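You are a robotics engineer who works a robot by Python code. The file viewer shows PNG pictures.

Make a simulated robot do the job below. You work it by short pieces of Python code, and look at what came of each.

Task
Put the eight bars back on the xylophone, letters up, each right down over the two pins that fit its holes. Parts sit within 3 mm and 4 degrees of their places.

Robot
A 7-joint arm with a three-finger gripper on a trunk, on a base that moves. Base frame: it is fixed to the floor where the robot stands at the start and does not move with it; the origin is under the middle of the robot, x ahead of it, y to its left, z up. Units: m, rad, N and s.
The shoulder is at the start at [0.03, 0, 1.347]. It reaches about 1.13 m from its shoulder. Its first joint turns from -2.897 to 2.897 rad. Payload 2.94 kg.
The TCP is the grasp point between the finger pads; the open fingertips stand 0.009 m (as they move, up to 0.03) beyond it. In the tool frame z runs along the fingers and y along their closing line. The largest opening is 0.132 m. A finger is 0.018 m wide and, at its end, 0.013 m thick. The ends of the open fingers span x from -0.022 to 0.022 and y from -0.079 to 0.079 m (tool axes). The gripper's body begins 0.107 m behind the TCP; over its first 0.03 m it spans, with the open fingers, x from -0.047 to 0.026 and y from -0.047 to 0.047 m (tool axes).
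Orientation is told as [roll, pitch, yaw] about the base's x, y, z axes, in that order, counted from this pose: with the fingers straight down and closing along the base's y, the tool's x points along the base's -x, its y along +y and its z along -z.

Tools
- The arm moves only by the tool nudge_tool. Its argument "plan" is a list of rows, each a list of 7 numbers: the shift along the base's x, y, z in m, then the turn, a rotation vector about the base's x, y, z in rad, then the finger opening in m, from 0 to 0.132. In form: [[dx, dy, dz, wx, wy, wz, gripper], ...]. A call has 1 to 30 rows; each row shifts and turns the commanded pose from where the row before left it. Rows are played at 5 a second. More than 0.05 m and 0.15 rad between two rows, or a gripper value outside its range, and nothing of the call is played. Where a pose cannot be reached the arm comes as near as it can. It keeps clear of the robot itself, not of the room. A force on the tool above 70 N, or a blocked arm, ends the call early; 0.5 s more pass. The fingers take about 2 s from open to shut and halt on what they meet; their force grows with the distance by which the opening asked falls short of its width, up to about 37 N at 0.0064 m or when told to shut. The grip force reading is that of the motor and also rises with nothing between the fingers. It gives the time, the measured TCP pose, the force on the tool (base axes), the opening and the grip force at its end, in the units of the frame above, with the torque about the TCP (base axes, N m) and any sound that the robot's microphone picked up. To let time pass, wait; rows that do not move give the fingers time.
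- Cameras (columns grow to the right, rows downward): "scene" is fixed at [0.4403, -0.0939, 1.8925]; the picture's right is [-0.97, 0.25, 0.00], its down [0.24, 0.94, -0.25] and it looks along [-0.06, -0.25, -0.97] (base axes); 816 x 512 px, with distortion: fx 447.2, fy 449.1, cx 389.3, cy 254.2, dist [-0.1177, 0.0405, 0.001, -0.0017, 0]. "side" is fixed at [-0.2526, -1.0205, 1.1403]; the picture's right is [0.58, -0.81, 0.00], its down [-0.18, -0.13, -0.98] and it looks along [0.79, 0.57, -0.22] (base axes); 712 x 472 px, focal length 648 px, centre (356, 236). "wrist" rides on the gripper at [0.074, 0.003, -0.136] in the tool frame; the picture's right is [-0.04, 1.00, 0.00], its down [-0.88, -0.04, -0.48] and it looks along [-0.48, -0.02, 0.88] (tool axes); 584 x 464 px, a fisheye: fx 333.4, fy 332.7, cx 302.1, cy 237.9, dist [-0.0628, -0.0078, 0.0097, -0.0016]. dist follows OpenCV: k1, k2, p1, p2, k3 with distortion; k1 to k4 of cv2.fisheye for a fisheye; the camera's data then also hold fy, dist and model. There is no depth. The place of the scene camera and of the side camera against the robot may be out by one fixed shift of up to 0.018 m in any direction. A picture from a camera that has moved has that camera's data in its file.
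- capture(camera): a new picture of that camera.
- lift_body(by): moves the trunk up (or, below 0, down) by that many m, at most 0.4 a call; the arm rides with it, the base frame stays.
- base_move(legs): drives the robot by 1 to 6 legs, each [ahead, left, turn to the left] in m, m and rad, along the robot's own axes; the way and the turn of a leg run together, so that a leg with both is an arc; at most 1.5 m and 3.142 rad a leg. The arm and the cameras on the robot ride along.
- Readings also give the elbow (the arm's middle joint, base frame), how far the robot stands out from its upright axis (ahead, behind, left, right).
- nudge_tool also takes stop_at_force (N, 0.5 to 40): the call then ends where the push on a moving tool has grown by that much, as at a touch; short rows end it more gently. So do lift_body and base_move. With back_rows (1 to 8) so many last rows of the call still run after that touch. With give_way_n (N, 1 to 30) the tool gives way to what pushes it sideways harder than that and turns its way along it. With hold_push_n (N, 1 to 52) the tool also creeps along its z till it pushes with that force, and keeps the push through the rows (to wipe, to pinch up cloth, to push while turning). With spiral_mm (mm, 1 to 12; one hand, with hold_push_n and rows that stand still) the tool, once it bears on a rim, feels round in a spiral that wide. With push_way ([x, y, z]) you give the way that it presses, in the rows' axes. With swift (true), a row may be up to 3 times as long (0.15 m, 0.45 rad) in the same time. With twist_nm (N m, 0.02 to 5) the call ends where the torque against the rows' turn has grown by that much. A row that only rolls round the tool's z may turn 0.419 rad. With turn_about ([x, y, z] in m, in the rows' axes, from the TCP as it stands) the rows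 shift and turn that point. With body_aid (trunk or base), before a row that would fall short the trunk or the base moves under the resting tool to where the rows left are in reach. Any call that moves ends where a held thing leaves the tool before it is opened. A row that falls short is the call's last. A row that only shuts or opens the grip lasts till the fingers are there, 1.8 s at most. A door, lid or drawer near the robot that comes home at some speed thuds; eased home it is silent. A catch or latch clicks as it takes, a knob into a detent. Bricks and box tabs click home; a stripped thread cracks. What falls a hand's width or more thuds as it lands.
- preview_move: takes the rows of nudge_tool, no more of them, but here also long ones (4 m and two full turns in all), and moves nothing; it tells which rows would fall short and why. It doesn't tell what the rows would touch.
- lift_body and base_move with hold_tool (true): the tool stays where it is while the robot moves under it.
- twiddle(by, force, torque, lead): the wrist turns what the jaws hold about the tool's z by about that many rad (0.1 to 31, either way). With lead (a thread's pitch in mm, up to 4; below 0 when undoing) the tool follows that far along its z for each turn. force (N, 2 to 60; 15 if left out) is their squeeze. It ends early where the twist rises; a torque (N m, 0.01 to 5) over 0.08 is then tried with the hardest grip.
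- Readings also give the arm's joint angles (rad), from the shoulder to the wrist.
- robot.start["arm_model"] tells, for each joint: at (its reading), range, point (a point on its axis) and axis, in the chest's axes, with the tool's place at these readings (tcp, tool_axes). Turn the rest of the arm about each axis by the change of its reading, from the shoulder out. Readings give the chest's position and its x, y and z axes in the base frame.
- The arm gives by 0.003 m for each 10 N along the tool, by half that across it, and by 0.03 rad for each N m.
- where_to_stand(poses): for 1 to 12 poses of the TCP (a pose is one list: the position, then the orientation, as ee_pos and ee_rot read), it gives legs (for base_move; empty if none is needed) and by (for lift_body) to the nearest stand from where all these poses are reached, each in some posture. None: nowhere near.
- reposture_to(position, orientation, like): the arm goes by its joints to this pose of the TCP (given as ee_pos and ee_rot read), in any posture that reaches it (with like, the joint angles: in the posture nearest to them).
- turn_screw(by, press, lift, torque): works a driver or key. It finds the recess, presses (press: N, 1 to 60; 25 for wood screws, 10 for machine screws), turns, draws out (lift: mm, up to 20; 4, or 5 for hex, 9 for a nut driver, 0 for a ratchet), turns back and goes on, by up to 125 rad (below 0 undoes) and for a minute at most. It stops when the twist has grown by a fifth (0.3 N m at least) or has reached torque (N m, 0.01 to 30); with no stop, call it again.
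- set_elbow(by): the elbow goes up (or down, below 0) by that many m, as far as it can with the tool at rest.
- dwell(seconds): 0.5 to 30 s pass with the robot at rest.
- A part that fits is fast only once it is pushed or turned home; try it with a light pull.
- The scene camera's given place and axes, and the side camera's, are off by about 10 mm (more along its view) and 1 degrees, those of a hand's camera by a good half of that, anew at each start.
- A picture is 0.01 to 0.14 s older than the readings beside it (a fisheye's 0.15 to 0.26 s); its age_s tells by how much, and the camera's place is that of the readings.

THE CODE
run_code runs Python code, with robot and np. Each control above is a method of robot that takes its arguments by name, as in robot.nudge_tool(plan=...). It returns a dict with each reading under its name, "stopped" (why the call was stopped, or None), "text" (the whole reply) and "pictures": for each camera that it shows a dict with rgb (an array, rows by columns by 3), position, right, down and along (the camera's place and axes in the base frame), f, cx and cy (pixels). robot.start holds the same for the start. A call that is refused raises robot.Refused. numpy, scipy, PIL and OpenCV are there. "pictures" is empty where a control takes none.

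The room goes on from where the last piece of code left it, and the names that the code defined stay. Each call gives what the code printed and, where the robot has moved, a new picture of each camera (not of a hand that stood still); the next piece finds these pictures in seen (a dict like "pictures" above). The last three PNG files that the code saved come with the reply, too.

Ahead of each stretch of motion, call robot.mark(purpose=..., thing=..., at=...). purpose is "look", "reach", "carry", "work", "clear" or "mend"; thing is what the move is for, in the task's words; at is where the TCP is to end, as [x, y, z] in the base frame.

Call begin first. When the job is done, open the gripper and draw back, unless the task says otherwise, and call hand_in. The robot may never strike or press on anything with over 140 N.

Request:
begin()

```text
The code runs in /workdir/runs/start0.
time_s: 0.0
ee_pos: [0.0793, -0.5082, 1.1409]
ee_rot: [0.003, 0.003, 0.001]
ft_force: [0.2, -0.2, -0.6]
wrist_torque: [0.01, -0.02, 0.0]
gripper_width: 0.1321
grip_force: 0.0
joint angles: [1.475, 0.155, 0.574, 1.735, 0.0, 0.677, -1.475]
elbow: [0.051, -0.2128, 1.7083]
trunk travel left (down, up): [-0.411, 0.129]
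robot x, y, heading: [-0.0002, -0.0015, 0.002]
stands out: [0.27, 0.27, 0.27, 0.596]
chest position: [0.0023, -0.0039, 1.3464]
chest axes: [[1.0, 0.0, -0.0009], [0.0, 1.0, 0.0028], [0.0009, -0.0028, 1.0]]
at 0 s; pictures: scene, wrist, side
```

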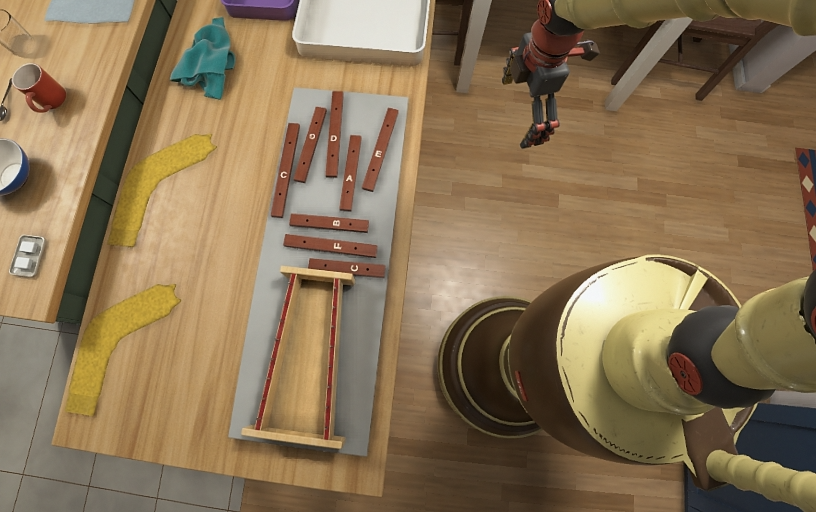

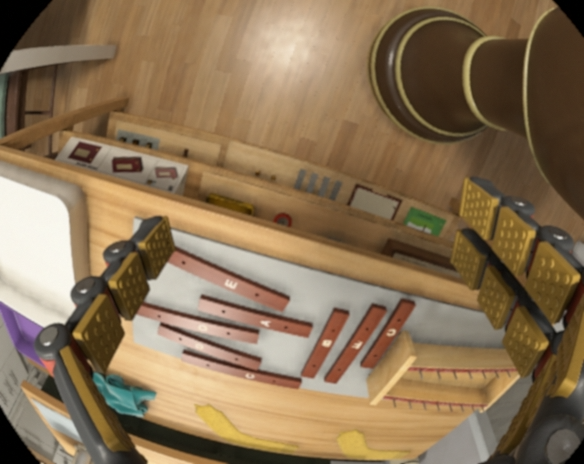

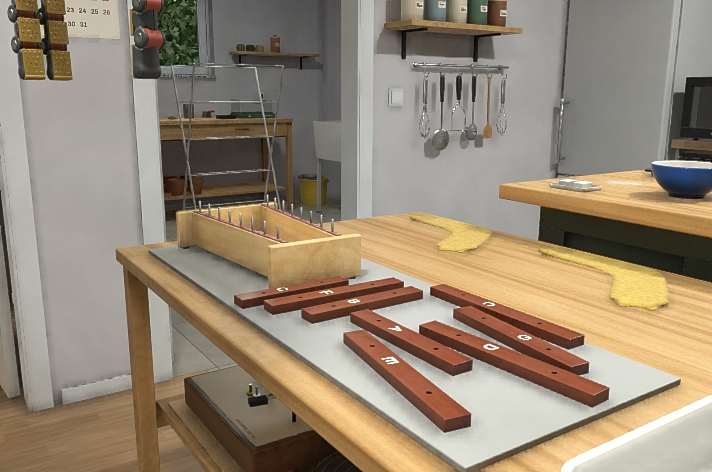

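```python
import cv2, json
from PIL import Image
s=robot.start
print(s.keys())
for k,v in s.items():
    if k not in('pictures',): print(k, v)
for c,p in s['pictures'].items():
    print(c,{k:(v if k!='rgb' else v.shape) for k,v in p.items()})
def crop(p,box,scale,name):
    im=p['rgb'] if isinstance(p,dict) else p
    x0,y0,x1,y1=box
    c=cv2.resize(im[y0:y1,x0:x1],None,fx=scale,fy=scale,interpolation=cv2.INTER_CUBIC)
    Image.fromarray(c).save(name)
P=s['pictures']
crop(P['scene'],(250,80,420,290),6,'a.png')
crop(P['scene'],(220,250,400,470),6,'b.png')
crop(P['side'],(160,180,440,340),5,'c.png')
```

```text
dict_keys(['stopped', 'text', 'time_s', 'ee_pos', 'ee_rot', 'ft_force', 'wrist_torque', 'gripper_width', 'grip_force', 'joint angles', 'elbow', 'trunk travel left (down, up)', 'robot x, y, heading', 'stands out', 'chest position', 'chest axes', 'pictures', 'arm_model'])
stopped None
text time_s: 0.0
ee_pos: [0.0793, -0.5082, 1.1409]
ee_rot: [0.003, 0.003, 0.001]
ft_force: [0.2, -0.2, -0.6]
wrist_torque: [0.01, -0.02, 0.0]
gripper_width: 0.1321
grip_force: 0.0
joint angles: [1.475, 0.155, 0.574, 1.735, 0.0, 0.677, -1.475]
elbow: [0.051, -0.2128, 1.7083]
trunk travel left (down, up): [-0.411, 0.129]
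robot x, y, heading: [-0.0002, -0.0015, 0.002]
stands out: [0.27, 0.27, 0.27, 0.596]
chest position: [0.0023, -0.0039, 1.3464]
chest axes: [[1.0, 0.0, -0.0009], [0.0, 1.0, 0.0028], [0.0009, -0.0028, 1.0]]
time_s 0.0
ee_pos [0.0793, -0.5082, 1.1409]
ee_rot [0.003, 0.003, 0.001]
ft_force [0.2, -0.2, -0.6]
wrist_torque [0.01, -0.02, 0.0]
gripper_width 0.1321
grip_force 0.0
joint angles [1.475, 0.155, 0.574, 1.735, 0.0, 0.677, -1.475]
elbow [0.051, -0.2128, 1.7083]
trunk travel left (down, up) [-0.411, 0.129]
robot x, y, heading [-0.0002, -0.0015, 0.002]
stands out [0.27, 0.27, 0.27, 0.596]
chest position [0.0023, -0.0039, 1.3464]
chest axes [[1.0, 0.0, -0.0009], [0.0, 1.0, 0.0028], [0.0009, -0.0028, 1.0]]
arm_model {'at': [1.47463, 0.15464, 0.57352, 1.73433, -0.00035, 0.67719, -1.47428], 'range': [[-2.86234, 2.86234], [-1.46608, 2.05949], [-0.45379, 1.65806], [0.03491, 2.56563], [-2.86234, 2.86234], [-2.00713, 2.00713], [-3.00197, 3.00197]], 'point': [[0.029, 0.0033, -0.1769], [0.0288, 0.0038, 0.0011], [0.032, -0.0298, 0.2221], [0.0491, -0.2084, 0.3619], [0.0602, -0.3234, 0.2855], [0.0774, -0.4996, 0.0676], [0.0774, -0.4999, -0.0024]], 'axis': [[0.0009, -0.0028, -1.0], [0.9954, 0.096, 0.0006], [0.9954, 0.096, 0.0006], [0.9954, 0.096, 0.0006], [0.061, -0.6274, -0.7763], [0.9954, 0.0963, 0.0004], [0.0009, -0.0047, -1.0]], 'slides': [False, False, False, False, False, False, False], 'tcp': [0.0776, -0.5008, -0.2004], 'tool_axes': [[-1.0, 0.0, -0.0009], [0.0, 1.0, -0.0047], [0.0009, -0.0047, -1.0]]}
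scene {'position': array([ 0.4403, -0.0939,  1.8925]), 'right': array([-0.9691,  0.2467,  0.    ]), 'down': array([ 0.2386,  0.9372, -0.2543]), 'along': array([-0.0627, -0.2464, -0.9671]), 'f': 447.2, 'cx': 389.3, 'cy': 254.2, 'fy': 449.1, 'dist': array([-0.1177,  0.0405,  0.001 , -0.0017,  0.    ]), 'model': 'radial', 'age_s': 0.032, 'rgb': (512, 816, 3)}
wrist {'position': array([ 0.0045, -0.5037,  1.2771]), 'right': array([0.0438, 0.9991, 0.0017]), 'down': array([ 0.8792, -0.0393,  0.4748]), 'along': array([ 0.4744, -0.0192, -0.88  ]), 'f': 333.4, 'cx': 302.1, 'cy': 237.9, 'fy': 332.7, 'dist': array([-0.0628, -0.0078,  0.0097, -0.0016]), 'model': 'fisheye', 'age_s': 0.187, 'rgb': (464, 584, 3)}
side {'position': array([-0.2526, -1.0205,  1.1403]), 'right': array([ 0.5846, -0.8114,  0.    ]), 'down': array([-0.177 , -0.1275, -0.9759]), 'along': array([ 0.7918,  0.5705, -0.2182]), 'f': 648.4, 'cx': 356.0, 'cy': 236.0, 'age_s': 0.041, 'rgb': (472, 712, 3)}
at 0 s; pictures: a.png, b.png, c.png
```

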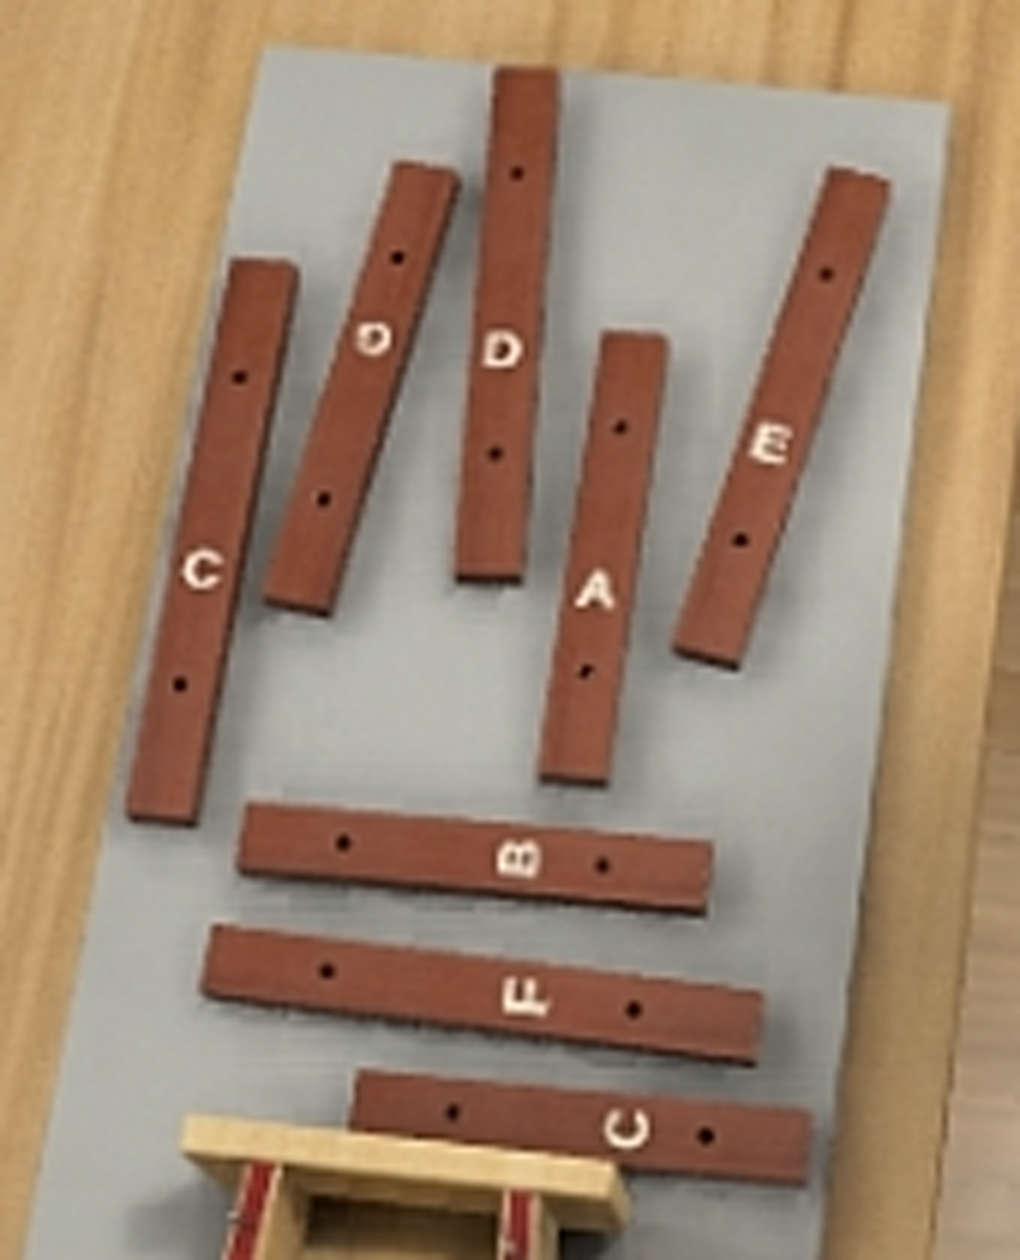

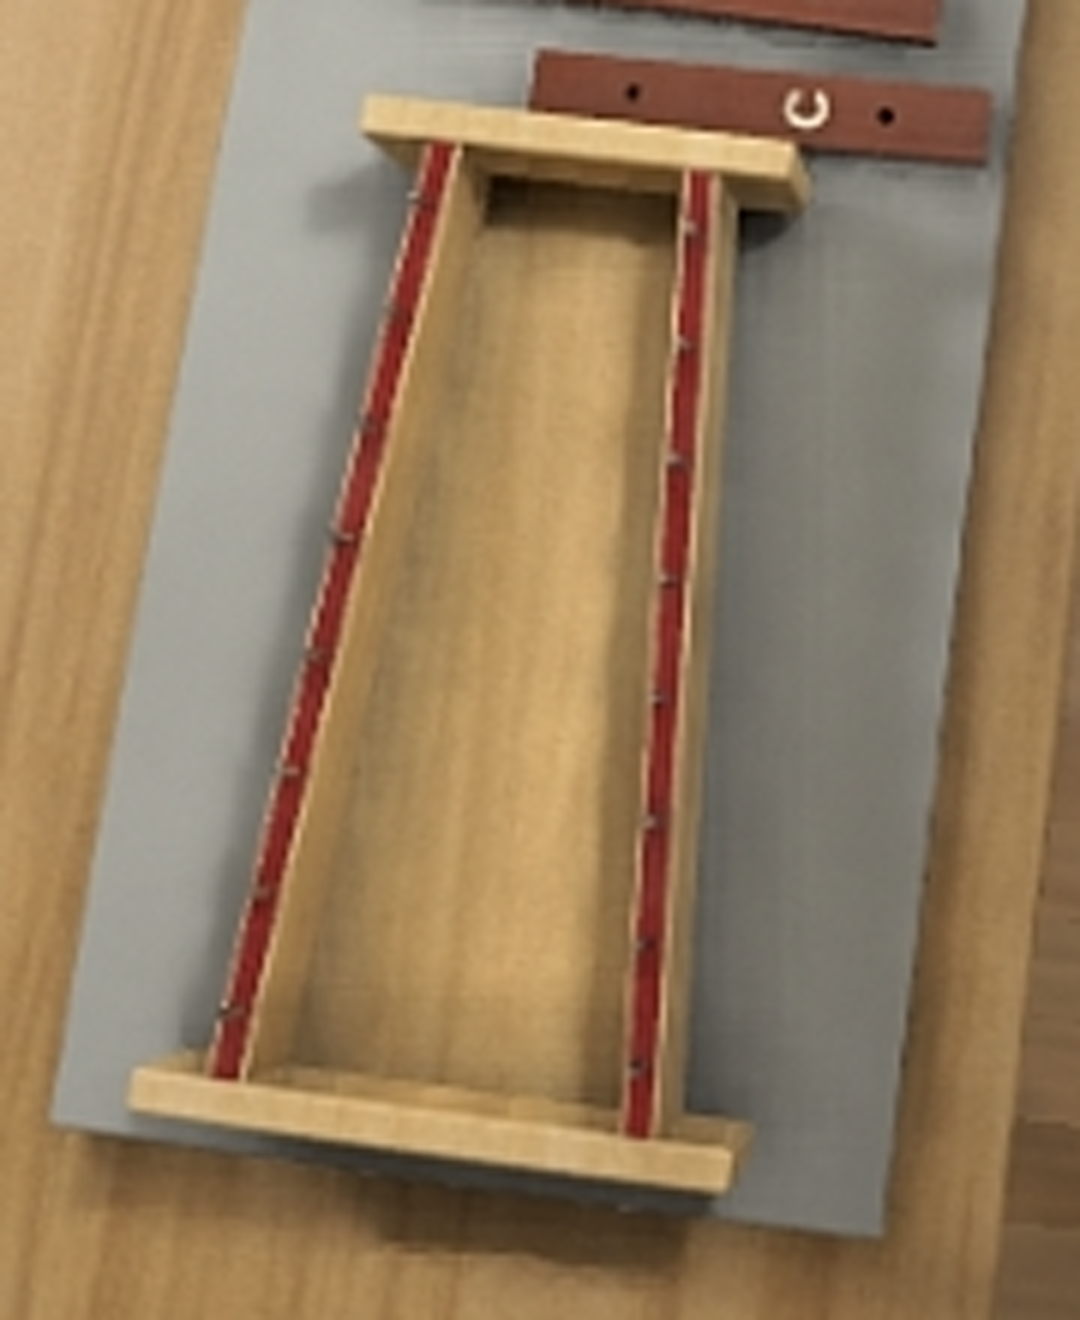

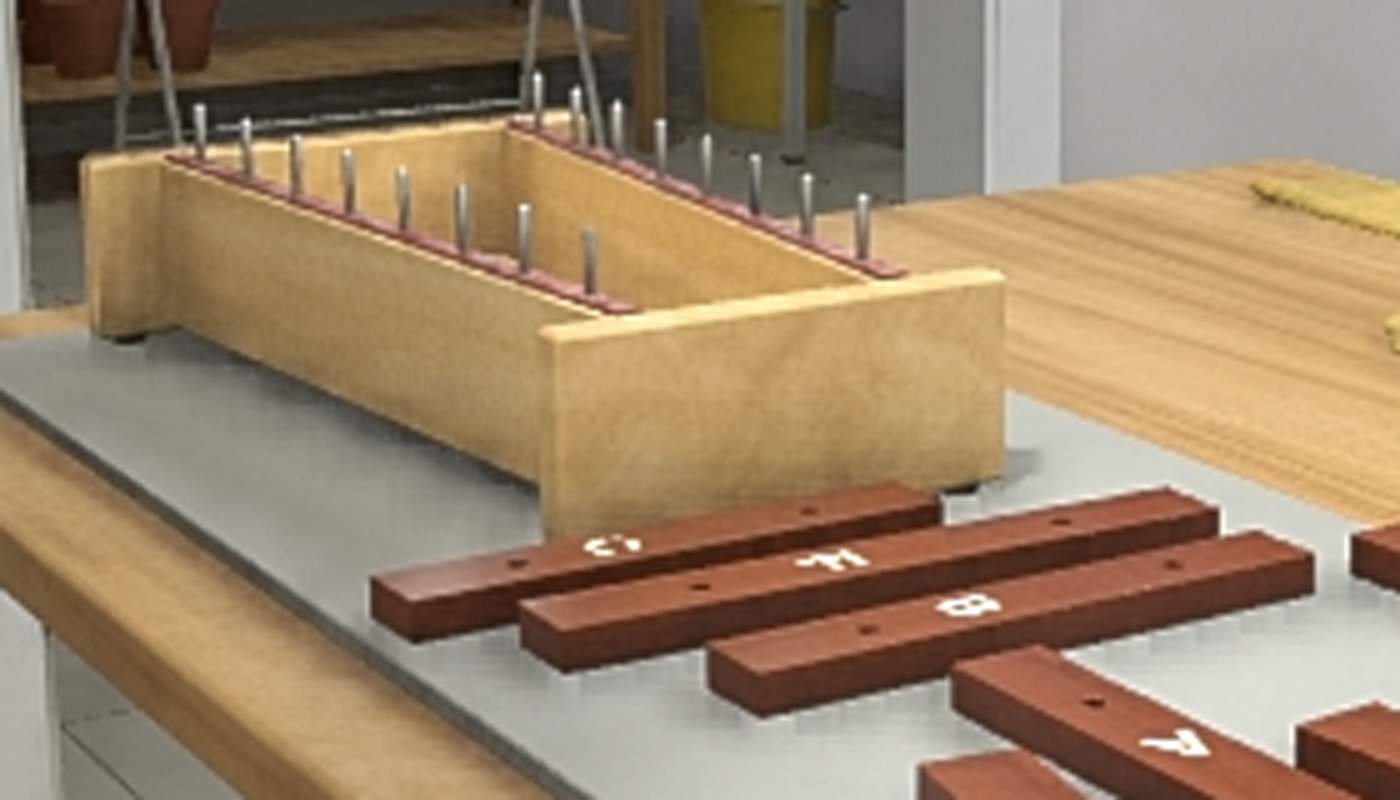

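```python
def cap(c,n=1):
    acc=None
    for i in range(n):
        r=robot.capture(camera=c); p=r['pictures'][c]
        acc=p['rgb'].astype(float) if acc is None else acc+p['rgb']
    p=dict(p); p['rgb']=np.clip(acc/n+0.5,0,255).astype(np.uint8); p['f32']=(acc/n).astype(np.float32); p['r']={k:v for k,v in r.items() if k!='pictures'}
    return p
a=cap('scene');b=cap('scene')
print(np.abs(a['f32']-b['f32']).mean(), a['r'])
S0=cap('scene',6);D0=cap('side',6);W0=cap('wrist',6)
print(W0['r'])
crop(W0,(120,230,430,420),4,'a.png')
crop(W0,(350,320,540,430),7,'b.png')
crop(D0,(220,260,630,440),4,'c.png')
```

```text
0.798805 {'stopped': None, 'text': 'taken', 'taken': ''}
{'stopped': None, 'text': 'taken', 'taken': ''}
at 0 s; pictures: a.png, b.png, c.png
```

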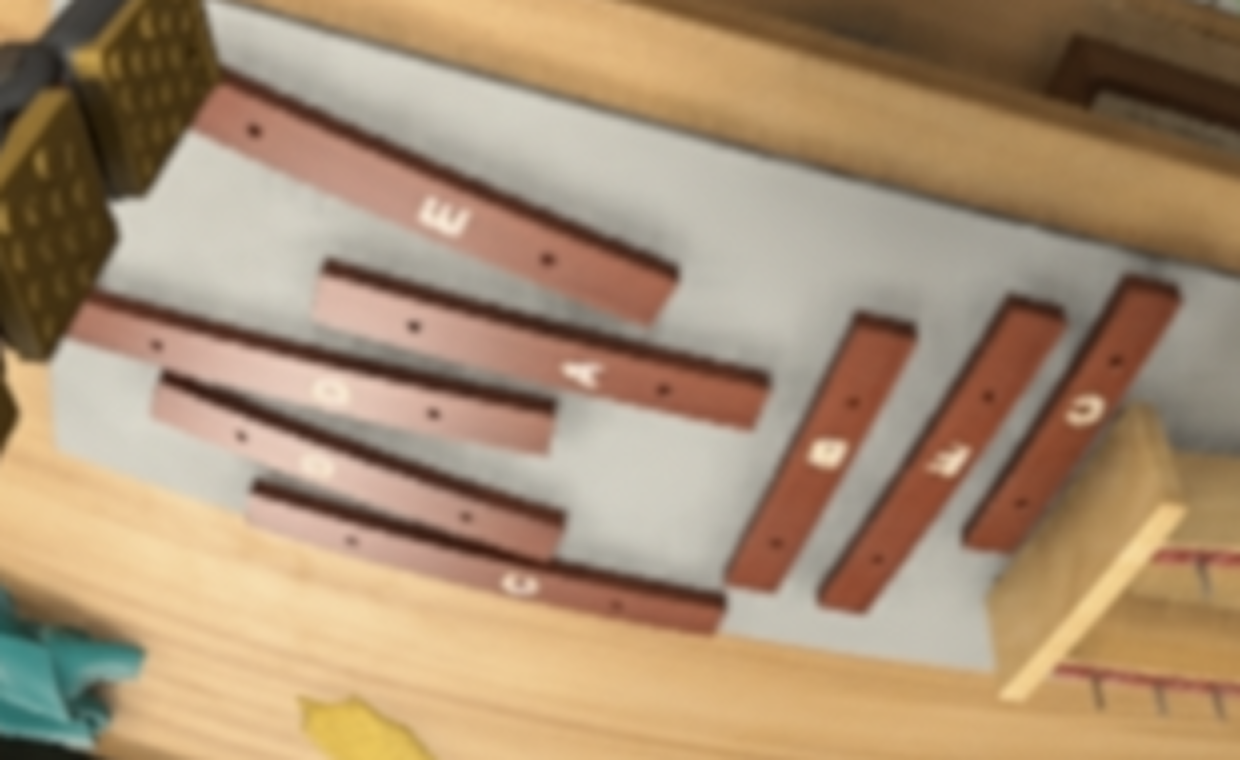

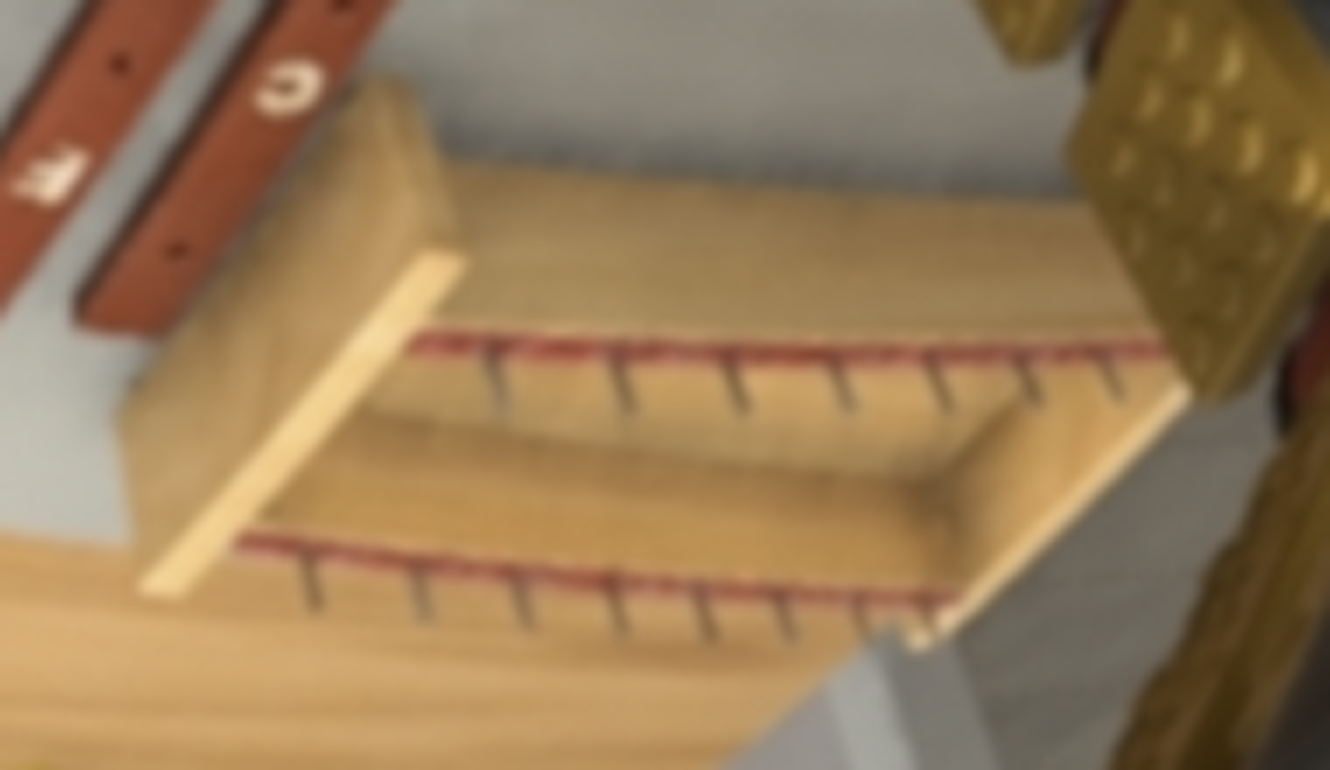

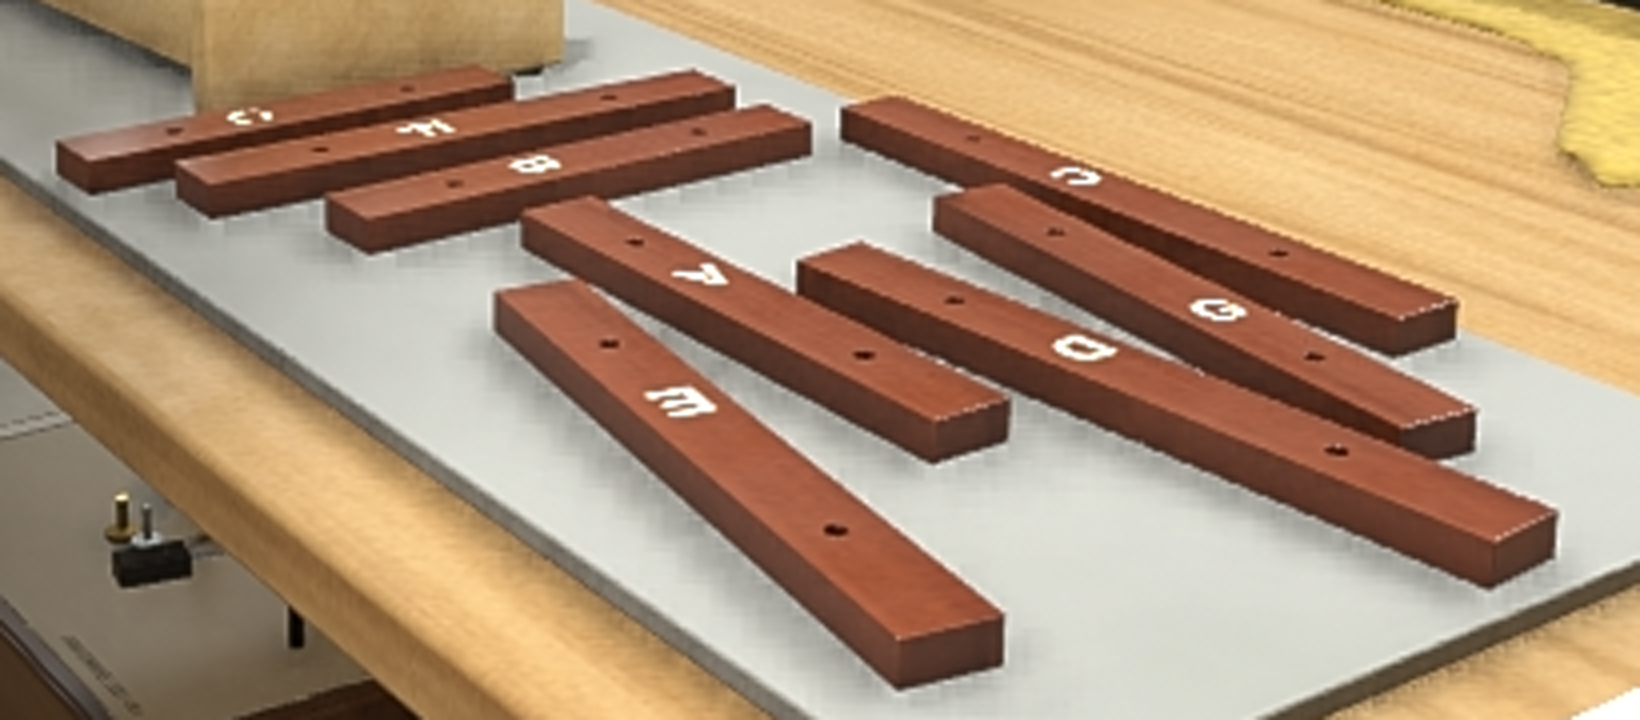

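```python
from scipy.spatial.transform import Rotation as Rot
from scipy.optimize import least_squares
np.set_printoptions(precision=4,suppress=True,linewidth=160)
def camR(p):
    R=np.array([p['right'],p['down'],p['along']],float).T
    U,_,Vt=np.linalg.svd(R); return U@Vt
def projc(p,Xc):
    Xc=np.atleast_2d(Xc); m=p.get('model'); fx=p['f']; fy=p.get('fy',fx)
    if m=='fisheye':
        r=np.hypot(Xc[:,0],Xc[:,1]); th=np.arctan2(r,Xc[:,2]); k=p['dist']
        td=th*(1+k[0]*th**2+k[1]*th**4+k[2]*th**6+k[3]*th**8); s=td/np.maximum(r,1e-12)
        x=Xc[:,0]*s;y=Xc[:,1]*s
    else:
        x=Xc[:,0]/Xc[:,2];y=Xc[:,1]/Xc[:,2]
        if m=='radial':
            k1,k2,p1,p2,k3=p['dist'];r2=x*x+y*y;d=1+k1*r2+k2*r2**2+k3*r2**3
            x,y=x*d+2*p1*x*y+p2*(r2+2*x*x),y*d+p1*(r2+2*y*y)+2*p2*x*y
    return np.stack([fx*x+p['cx'],fy*y+p['cy']],1)
def rayc(p,uv):
    uv=np.atleast_2d(np.array(uv,float)); m=p.get('model'); fx=p['f']; fy=p.get('fy',fx)
    K=np.array([[fx,0,p['cx']],[0,fy,p['cy']],[0,0,1.]])
    if m=='fisheye': n=cv2.fisheye.undistortPoints(uv[:,None],K,np.array(p['dist'],float))[:,0]
    elif m=='radial': n=cv2.undistortPoints(uv[:,None],K,np.array(p['dist'],float))[:,0]
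    else: n=(uv-[p['cx'],p['cy']])/[fx,fy]
    d=np.c_[n,np.ones(len(n))]; return d/np.linalg.norm(d,axis=1)[:,None]
def pose(p): return (p.get('R',None) if 'R' in p else camR(p)), np.array(p.get('t',p['position']),float)
def proj(p,X):
    R,t=pose(p); return projc(p,(np.atleast_2d(X)-t)@R)
def onz(p,uv,z):
    R,t=pose(p); d=rayc(p,uv)@R.T; return t+d*((z-t[2])/d[:,2])[:,None]
def unc(xy,o,s): return np.array(o)+(np.array(xy,float)+0.5)/s-0.5
def dark(p,uv,r=3,ch=0):
    im=p['f32'][...,ch] if 'f32' in p else p['rgb'][...,ch].astype(float)
    uv=np.array(uv,float)
    for it in range(4):
        x0,y0=int(round(uv[0])),int(round(uv[1])); R=int(np.ceil(r))+1
        w=im[y0-R:y0+R+1,x0-R:x0+R+1]; yy,xx=np.mgrid[y0-R:y0+R+1,x0-R:x0+R+1]
        d=np.hypot(xx-uv[0],yy-uv[1]); bg=np.median(w[(d>r-0.7)&(d<r+1)])
        k=np.clip(bg-w,0,None)*(d<r); k=np.clip(k-0.15*k.max(),0,None)
        uv=np.array([(k*xx).sum(),(k*yy).sum()])/k.sum()
    return uv
names=['C1','D','E','F','G','A','B','C2']
hs=dict(C1=[(180,684),(239,377)],G=[(398,257),(323,499)],D=[(495,453),(517,173)],A=[(586,671),(620,428)],E=[(741,540),(826,274)],B=[(602,865),(343,843)],F=[(633,1009),(327,971)],C2=[(706,1135),(452,1112)])
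hd=dict(C2=[(174,131),(407,89)],F=[(319,149),(608,97)],B=[(454,183),(697,131)],A=[(634,242),(864,355)],E=[(609,344),(835,530)],D=[(954,300),(1336,451)],G=[(1314,356),(1055,232)],C1=[(973,138),(1277,253)])
hw=dict(E=[(547,260),(254,131)],A=[(663,390),(414,327)],D=[(433,414),(156,345)],G=[(241,436),(466,517)],C1=[(616,604),(351,541)],B=[(853,402),(776,543)],F=[(988,397),(877,559)],C2=[(1116,360),(1021,503)])
HS=np.array([[dark(S0,unc(q,(250,80),6),2.5) for q in hs[n]] for n in names])
HD=np.array([[dark(D0,unc(q,(220,260),4),3.2) for q in hd[n]] for n in names])
HW=np.array([[dark(W0,unc(q,(120,230),4),2.5) for q in hw[n]] for n in names])
print(np.abs(HS-[[unc(q,(250,80),6) for q in hs[n]] for n in names]).max(),np.abs(HD-[[unc(q,(220,260),4) for q in hd[n]] for n in names]).max(axis=2).T,np.abs(HW-[[unc(q,(120,230),4) for q in hw[n]] for n in names]).max(axis=2).T)
def tri(obs):
    A=np.zeros((3,3));b=np.zeros(3)
    for p,uv in obs:
        R,t=pose(p); d=R@rayc(p,uv)[0]; M=np.eye(3)-np.outer(d,d);A+=M;b+=M@t
    return np.linalg.solve(A,b)
for i,n in enumerate(names):
    X=[tri([(S0,HS[i,j]),(D0,HD[i,j]),(W0,HW[i,j])]) for j in (0,1)]
    print(n,X,np.linalg.norm(X[0]-X[1]))
crop(D0,(185,188,345,250),10,'a.png')
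crop(S0,(250,270,350,360),12,'b.png')
crop(S0,(245,355,345,445),12,'c.png')
```

```text
0.14100554539328414 [[0.4528 0.0717 0.067  0.1653 0.1458 0.3076 0.1269 0.1806]
 [0.3431 0.2149 0.0544 0.9847 0.0279 0.0508 0.2001 5.1221]] [[0.5533 0.1296 0.1369 0.1434 0.0106 0.0562 0.1007 0.1438]
 [0.1401 0.0434 0.1198 0.1154 0.0219 0.2098 0.1062 0.2996]]
C1 [array([ 0.6074, -0.5938,  0.8322]), array([ 0.5552, -0.7337,  0.8307])] 0.14935398073330594
D [array([ 0.4522, -0.6659,  0.8314]), array([ 0.4125, -0.8038,  0.8307])] 0.1434886141992302
E [array([ 0.3575, -0.5974,  0.832 ]), array([ 0.2886, -0.7158,  0.8315])] 0.13695415154735413
F [array([ 0.45  , -0.402 ,  0.8334]), array([ 0.5699, -0.4508,  0.8338])] 0.12940900713329315
G [array([ 0.4743, -0.7749,  0.8307]), array([ 0.5301, -0.6641,  0.8311])] 0.12406237902241929
A [array([ 0.4364, -0.5539,  0.8322]), array([ 0.3958, -0.6644,  0.8313])] 0.11767774853912097
B [array([ 0.4489, -0.4664,  0.8327]), array([ 0.5527, -0.5044,  0.8323])] 0.11051865766108933
C2 [array([ 0.4332, -0.3423,  0.8344]), array([ 0.5332, -0.3783,  0.8275])] 0.10650909621372082
at 0 s; pictures: a.png, b.png, c.png
```

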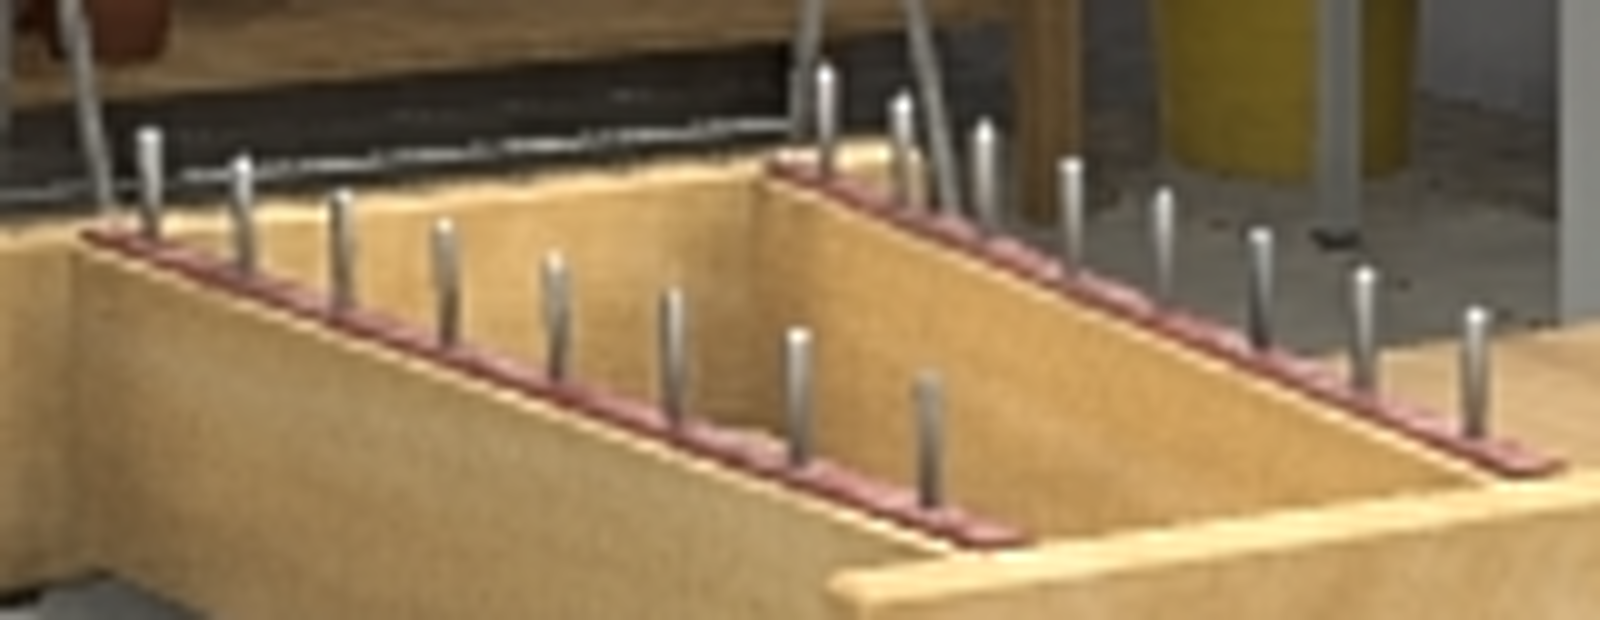

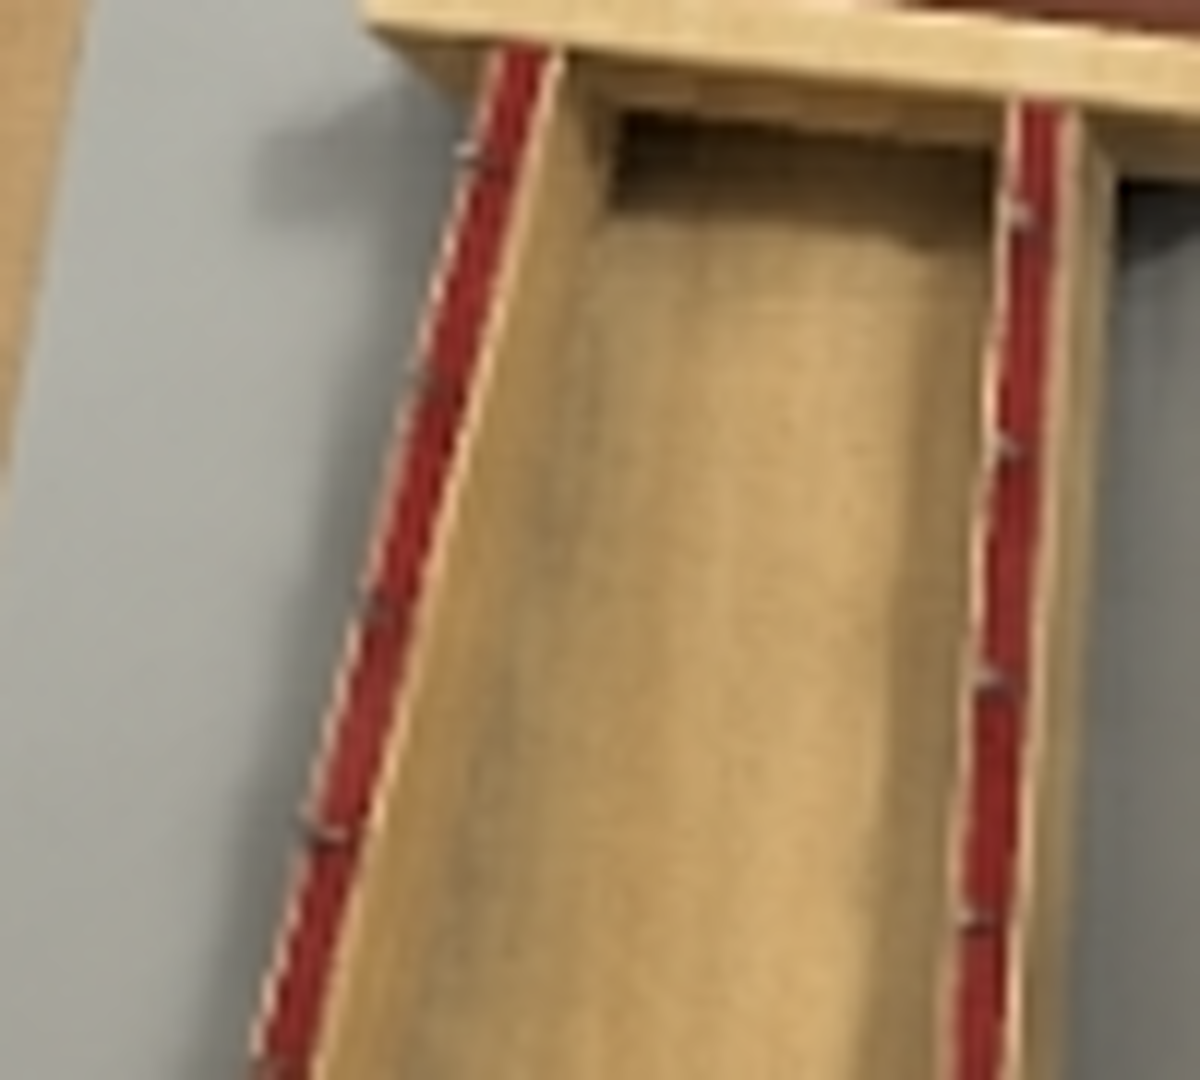

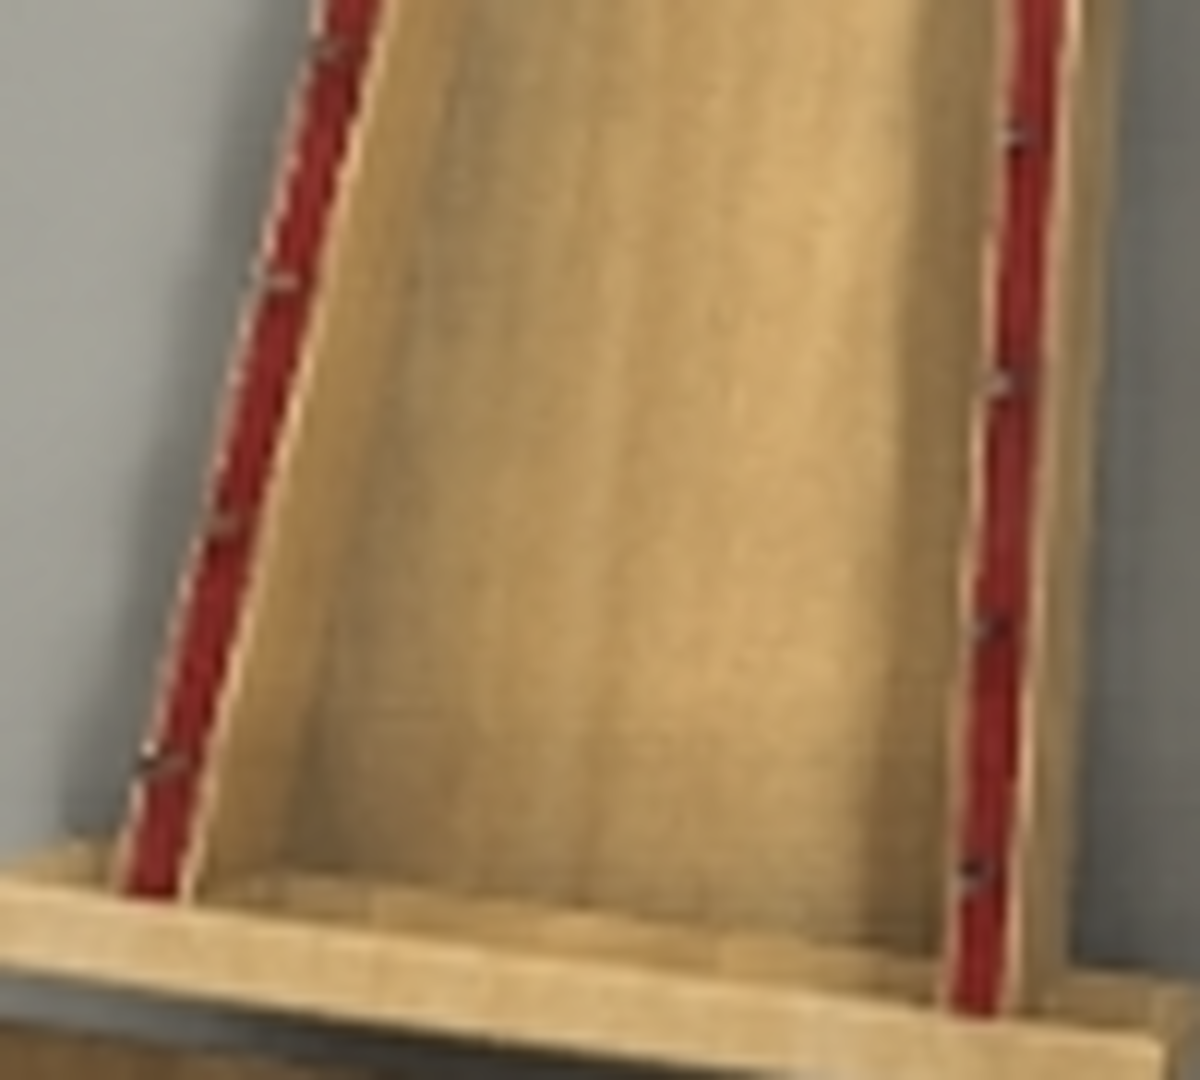

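```python
HD[7,1]=unc(hd['C2'][1],(220,260),4); HD[3,1]=unc(hd['F'][1],(220,260),4)
# pins: index 0 = long C ; side 0 = near rail
ptD=np.array([[(149,128),(243,156),(342,188),(445,219),(556,253),(673,287),(799,328),(929,372)],[(826,64),(902,93),(984,121),(1071,156),(1163,189),(1260,228),(1365,267),(1476,308)]]).transpose(1,0,2)
pbD=np.array([[(152,242),(246,276),(343,311),(449,348),(559,384),(676,424),(799,466),(930,509)],[(828,178),(905,211),(987,243),(1073,276),(1165,312),(1261,350),(1364,394),(1474,438)]]).transpose(1,0,2)
PTD=unc(ptD,(185,188),10);PBD=unc(pbD,(185,188),10)
PBS=np.zeros((8,2,2))
for i,(a,b) in {7:((1030,222),(488,163)),6:((1016,455),(436,388)),5:((1003,688),(385,612)),4:((988,924),(335,840))}.items(): PBS[i]=unc([a,b],(250,270),12)
for i,(a,b) in {3:((1027,142),(338,52)),2:((1012,384),(282,285)),1:((998,628),(228,524)),0:((982,874),(172,764))}.items(): PBS[i]=unc([a,b],(245,355),12)
pw={(7,0):((490,347),(505,410)),(6,0):((617,352),(631,413)),(5,0):((730,354),(745,413)),(4,0):((836,355),(852,412)),(3,0):((932,355),(950,411)),(2,0):((1021,353),(1039,405)),(1,0):((1103,351),(1122,399)),
(7,1):((307,552),(318,612)),(6,1):((416,565),(429,623)),(5,1):((518,575),(530,632)),(4,1):((613,583),(626,637)),(3,1):((700,590),(713,641)),(2,1):((780,595),(794,642))}
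PW={k:unc(v,(350,320),7) for k,v in pw.items()}
def pins(fr):
    x,y,h,pitch,s0,ds,zb,zt=fr
    u=np.array([np.cos(h),np.sin(h)]);v=np.array([u[1],-u[0]])
    out=np.zeros((8,2,2,3))
    for i in range(8):
        for j in (0,1):
            q=np.array([x,y])+v*pitch*i+u*(s0-ds*i)*(j-.5)
            out[i,j,0]=[*q,zb];out[i,j,1]=[*q,zt]
    return out
def holes(b,fr,z):
    out=np.zeros((8,2,3))
    for i in range(8):
        u=np.array([np.cos(b[i,2]),np.sin(b[i,2])])
        for j in (0,1): out[i,j]=[*(b[i,:2]+u*(fr[4]-fr[5]*i)*(j-.5)),z]
    return out
def adj(p,d):
    q=dict(p);q['R']=Rot.from_rotvec(d[3:]).as_matrix()@camR(p);q['t']=p['position']+d[:3];return q
b0=[]
for i in range(8):
    X=onz(S0,HS[i],0.832);d=X[1]-X[0];b0.append([*X.mean(0)[:2],np.arctan2(d[1],d[0])])
X=onz(S0,PBS[0],0.89);d=X[1]-X[0]
x0=np.r_[np.zeros(18),X.mean(0)[:2],np.arctan2(d[1],d[0]),0.045,0.15,0.0064,0.89,0.91,0.832,np.ravel(b0)]
def res0(x,show=False):
    S=adj(S0,x[:6]);D=adj(D0,x[6:12]);W=adj(W0,x[12:18]);fr=x[18:26];H=holes(x[27:].reshape(8,3),fr,x[26]).reshape(-1,3);Pn=pins(fr)
    r=[(proj(S,H)-HS.reshape(-1,2))/.2,(proj(D,H)-HD.reshape(-1,2))/.3,(proj(W,H)-HW.reshape(-1,2))/.2,
       (proj(D,Pn[:,:,1].reshape(-1,3))-PTD.reshape(-1,2))/.3,(proj(D,Pn[:,:,0].reshape(-1,3))-PBD.reshape(-1,2))/.4,(proj(S,Pn[:,:,0].reshape(-1,3))-PBS.reshape(-1,2))/.4,
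       np.array([proj(W,Pn[k])-v for k,v in PW.items()])/.4]
    if show: print([np.sqrt((q**2).mean()).round(2) for q in r])
    return np.r_[np.concatenate([q.ravel() for q in r]),x[:3]/.012,x[3:6]/.012,x[6:9]/.012,x[9:12]/.012,x[12:15]/.004,x[15:18]/.007]
o=least_squares(res0,x0,x_scale='jac');X0=o.x;res0(X0,True)
print(X0[:18].reshape(3,6));print('frame',X0[18:26],'zbar',X0[26]);BB=X0[27:].reshape(8,3)
for n,b in zip(names,BB):print(n,b,np.degrees(b[2]))
S=adj(S0,X0[:6]);D=adj(D0,X0[6:12]);W=adj(W0,X0[12:18]);zb=X0[26]
cE=onz(D,unc([(496,291),(578,279),(1004,615),(898,640)],(220,260),4),zb);print(cE,[np.linalg.norm(cE[i]-cE[i-1]) for i in range(4)])
cD=onz(D,unc([(798,260),(861,241),(1557,513),(1494,542)],(220,260),4),zb);print([np.linalg.norm(cD[i]-cD[i-1]) for i in range(4)])
cC=onz(S,unc([(357,1069),(811,1110),(808,1183)],(250,80),6),zb);print(cC,[np.linalg.norm(cC[i]-cC[i-1]) for i in range(3)])
for t in (.012,.014,.016):print(t,proj(D,cE[3]-[0,0,t]),unc((898,689),(220,260),4))
print('end board',onz(S,unc([(365,95),(797,142),(790,174),(361,128)],(220,250),6),X0[24]))
print('end board',onz(S,unc([(132,1070),(733,1150),(728,1192),(129,1110)],(220,250),6),X0[24]))
print(pins(X0[18:26])[:,:,1].mean(1))
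```

```text
[np.float64(0.36), np.float64(0.51), np.float64(0.4), np.float64(0.51), np.float64(0.41), np.float64(0.53), np.float64(0.7)]
[[-0.013   0.0057  0.0089 -0.0064 -0.0095 -0.0012]
 [-0.004   0.0077 -0.0028 -0.0028 -0.0023  0.0007]
 [ 0.0019 -0.0015 -0.0007 -0.0017 -0.0069 -0.0011]]
frame [ 0.6654 -0.04   -0.3627  0.0429  0.1485  0.0063  0.9009  0.9243] zbar 0.8370941359153853
C1 [ 0.5767 -0.6637 -1.9341] -110.8144259195298
D [ 0.4277 -0.7342 -1.852 ] -106.10906549810805
E [ 0.3187 -0.6565 -2.1002] -120.33541550656955
F [ 0.5059 -0.4279 -0.3833] -21.96019018336816
G [ 0.4973 -0.719   1.102 ] 63.14180796156998
A [ 0.4114 -0.6095 -1.9267] -110.39346916913475
B [ 0.4962 -0.4865 -0.3474] -19.90256563033956
C2 [ 0.4785 -0.3616 -0.3465] -19.854120585107925
[[ 0.3679 -0.5441  0.8371]
 [ 0.3921 -0.559   0.8371]
 [ 0.2691 -0.77    0.8371]
 [ 0.2434 -0.7553  0.8371]] [np.float64(0.24519805002038503), np.float64(0.028474234951624183), np.float64(0.2442443149679493), np.float64(0.029645090711561618)]
[np.float64(0.2563795201732157), np.float64(0.02946815994637004), np.float64(0.2574025058675376), np.float64(0.027871241132490867)]
[[ 0.562  -0.4074  0.8371]
 [ 0.3853 -0.3439  0.8371]
 [ 0.3939 -0.3148  0.8371]] [np.float64(0.19199392738932047), np.float64(0.18786019384626573), np.float64(0.030324914055960123)]
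0.012 [[443.7016 431.2683]] [444.125 431.875]
0.014 [[443.6314 433.1992]] [444.125 431.875]
0.016 [[443.5613 435.1273]] [444.125 431.875]
end board [[ 0.6227 -0.3872  0.9009]
 [ 0.4646 -0.3274  0.9009]
 [ 0.47   -0.3159  0.9009]
 [ 0.6267 -0.3747  0.9009]]
end board [[ 0.7757 -0.0553  0.9009]
 [ 0.5705  0.0215  0.9009]
 [ 0.5755  0.035   0.9009]
 [ 0.7794 -0.042   0.9009]]
[[ 0.6654 -0.04    0.9243]
 [ 0.6502 -0.0801  0.9243]
 [ 0.635  -0.1202  0.9243]
 [ 0.6197 -0.1603  0.9243]
 [ 0.6045 -0.2004  0.9243]
 [ 0.5893 -0.2406  0.9243]
 [ 0.5741 -0.2807  0.9243]
 [ 0.5589 -0.3208  0.9243]]
at 0 s; pictures: none, as the robot has not moved
```

```python
crop(D0,(0,0,190,100),7,'a.png')
crop(S0,(480,10,620,160),7,'b.png')
FR=X0[18:26].copy()
poses=[[*BB[i,:2],0.855,0,0,BB[i,2]] for i in range(8)]+[[*pins(FR)[i,:,1].mean(0)[:2],z,0,0,FR[2]] for i in (0,7) for z in (0.93,1.0)]
print(robot.where_to_stand(poses=[[float(v) for v in p] for p in poses])['text'])
print('floor things',onz(S,[(465,92),(612,110),(700,98),(686,410),(800,150)],0))
print('table edge',onz(S,[(383,495),(435,10)],0.82))
print(proj(D,np.array([[0.0793,-0.5082+dy,1.1409-0.009] for dy in(-.079,-.066,.066,.079)])))
```

```text
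legs: [[0.15, -0.15, 0.0]]
by: 0.0
floor things [[-0.2495 -1.2961  0.    ]
 [-0.9456 -1.0278  0.    ]
 [-1.4474 -0.991   0.    ]
 [-0.7284  0.3872 -0.    ]
 [-1.8433 -0.5924  0.    ]]
table edge [[ 0.5186  0.1666  0.82  ]
 [ 0.0407 -1.0806  0.82  ]]
[[167.0535  97.8108]
 [156.5516  97.6668]
 [ 64.7968  96.4095]
 [ 57.0057  96.3027]]
at 0 s; pictures: scene, wrist, side, a.png, b.png
```

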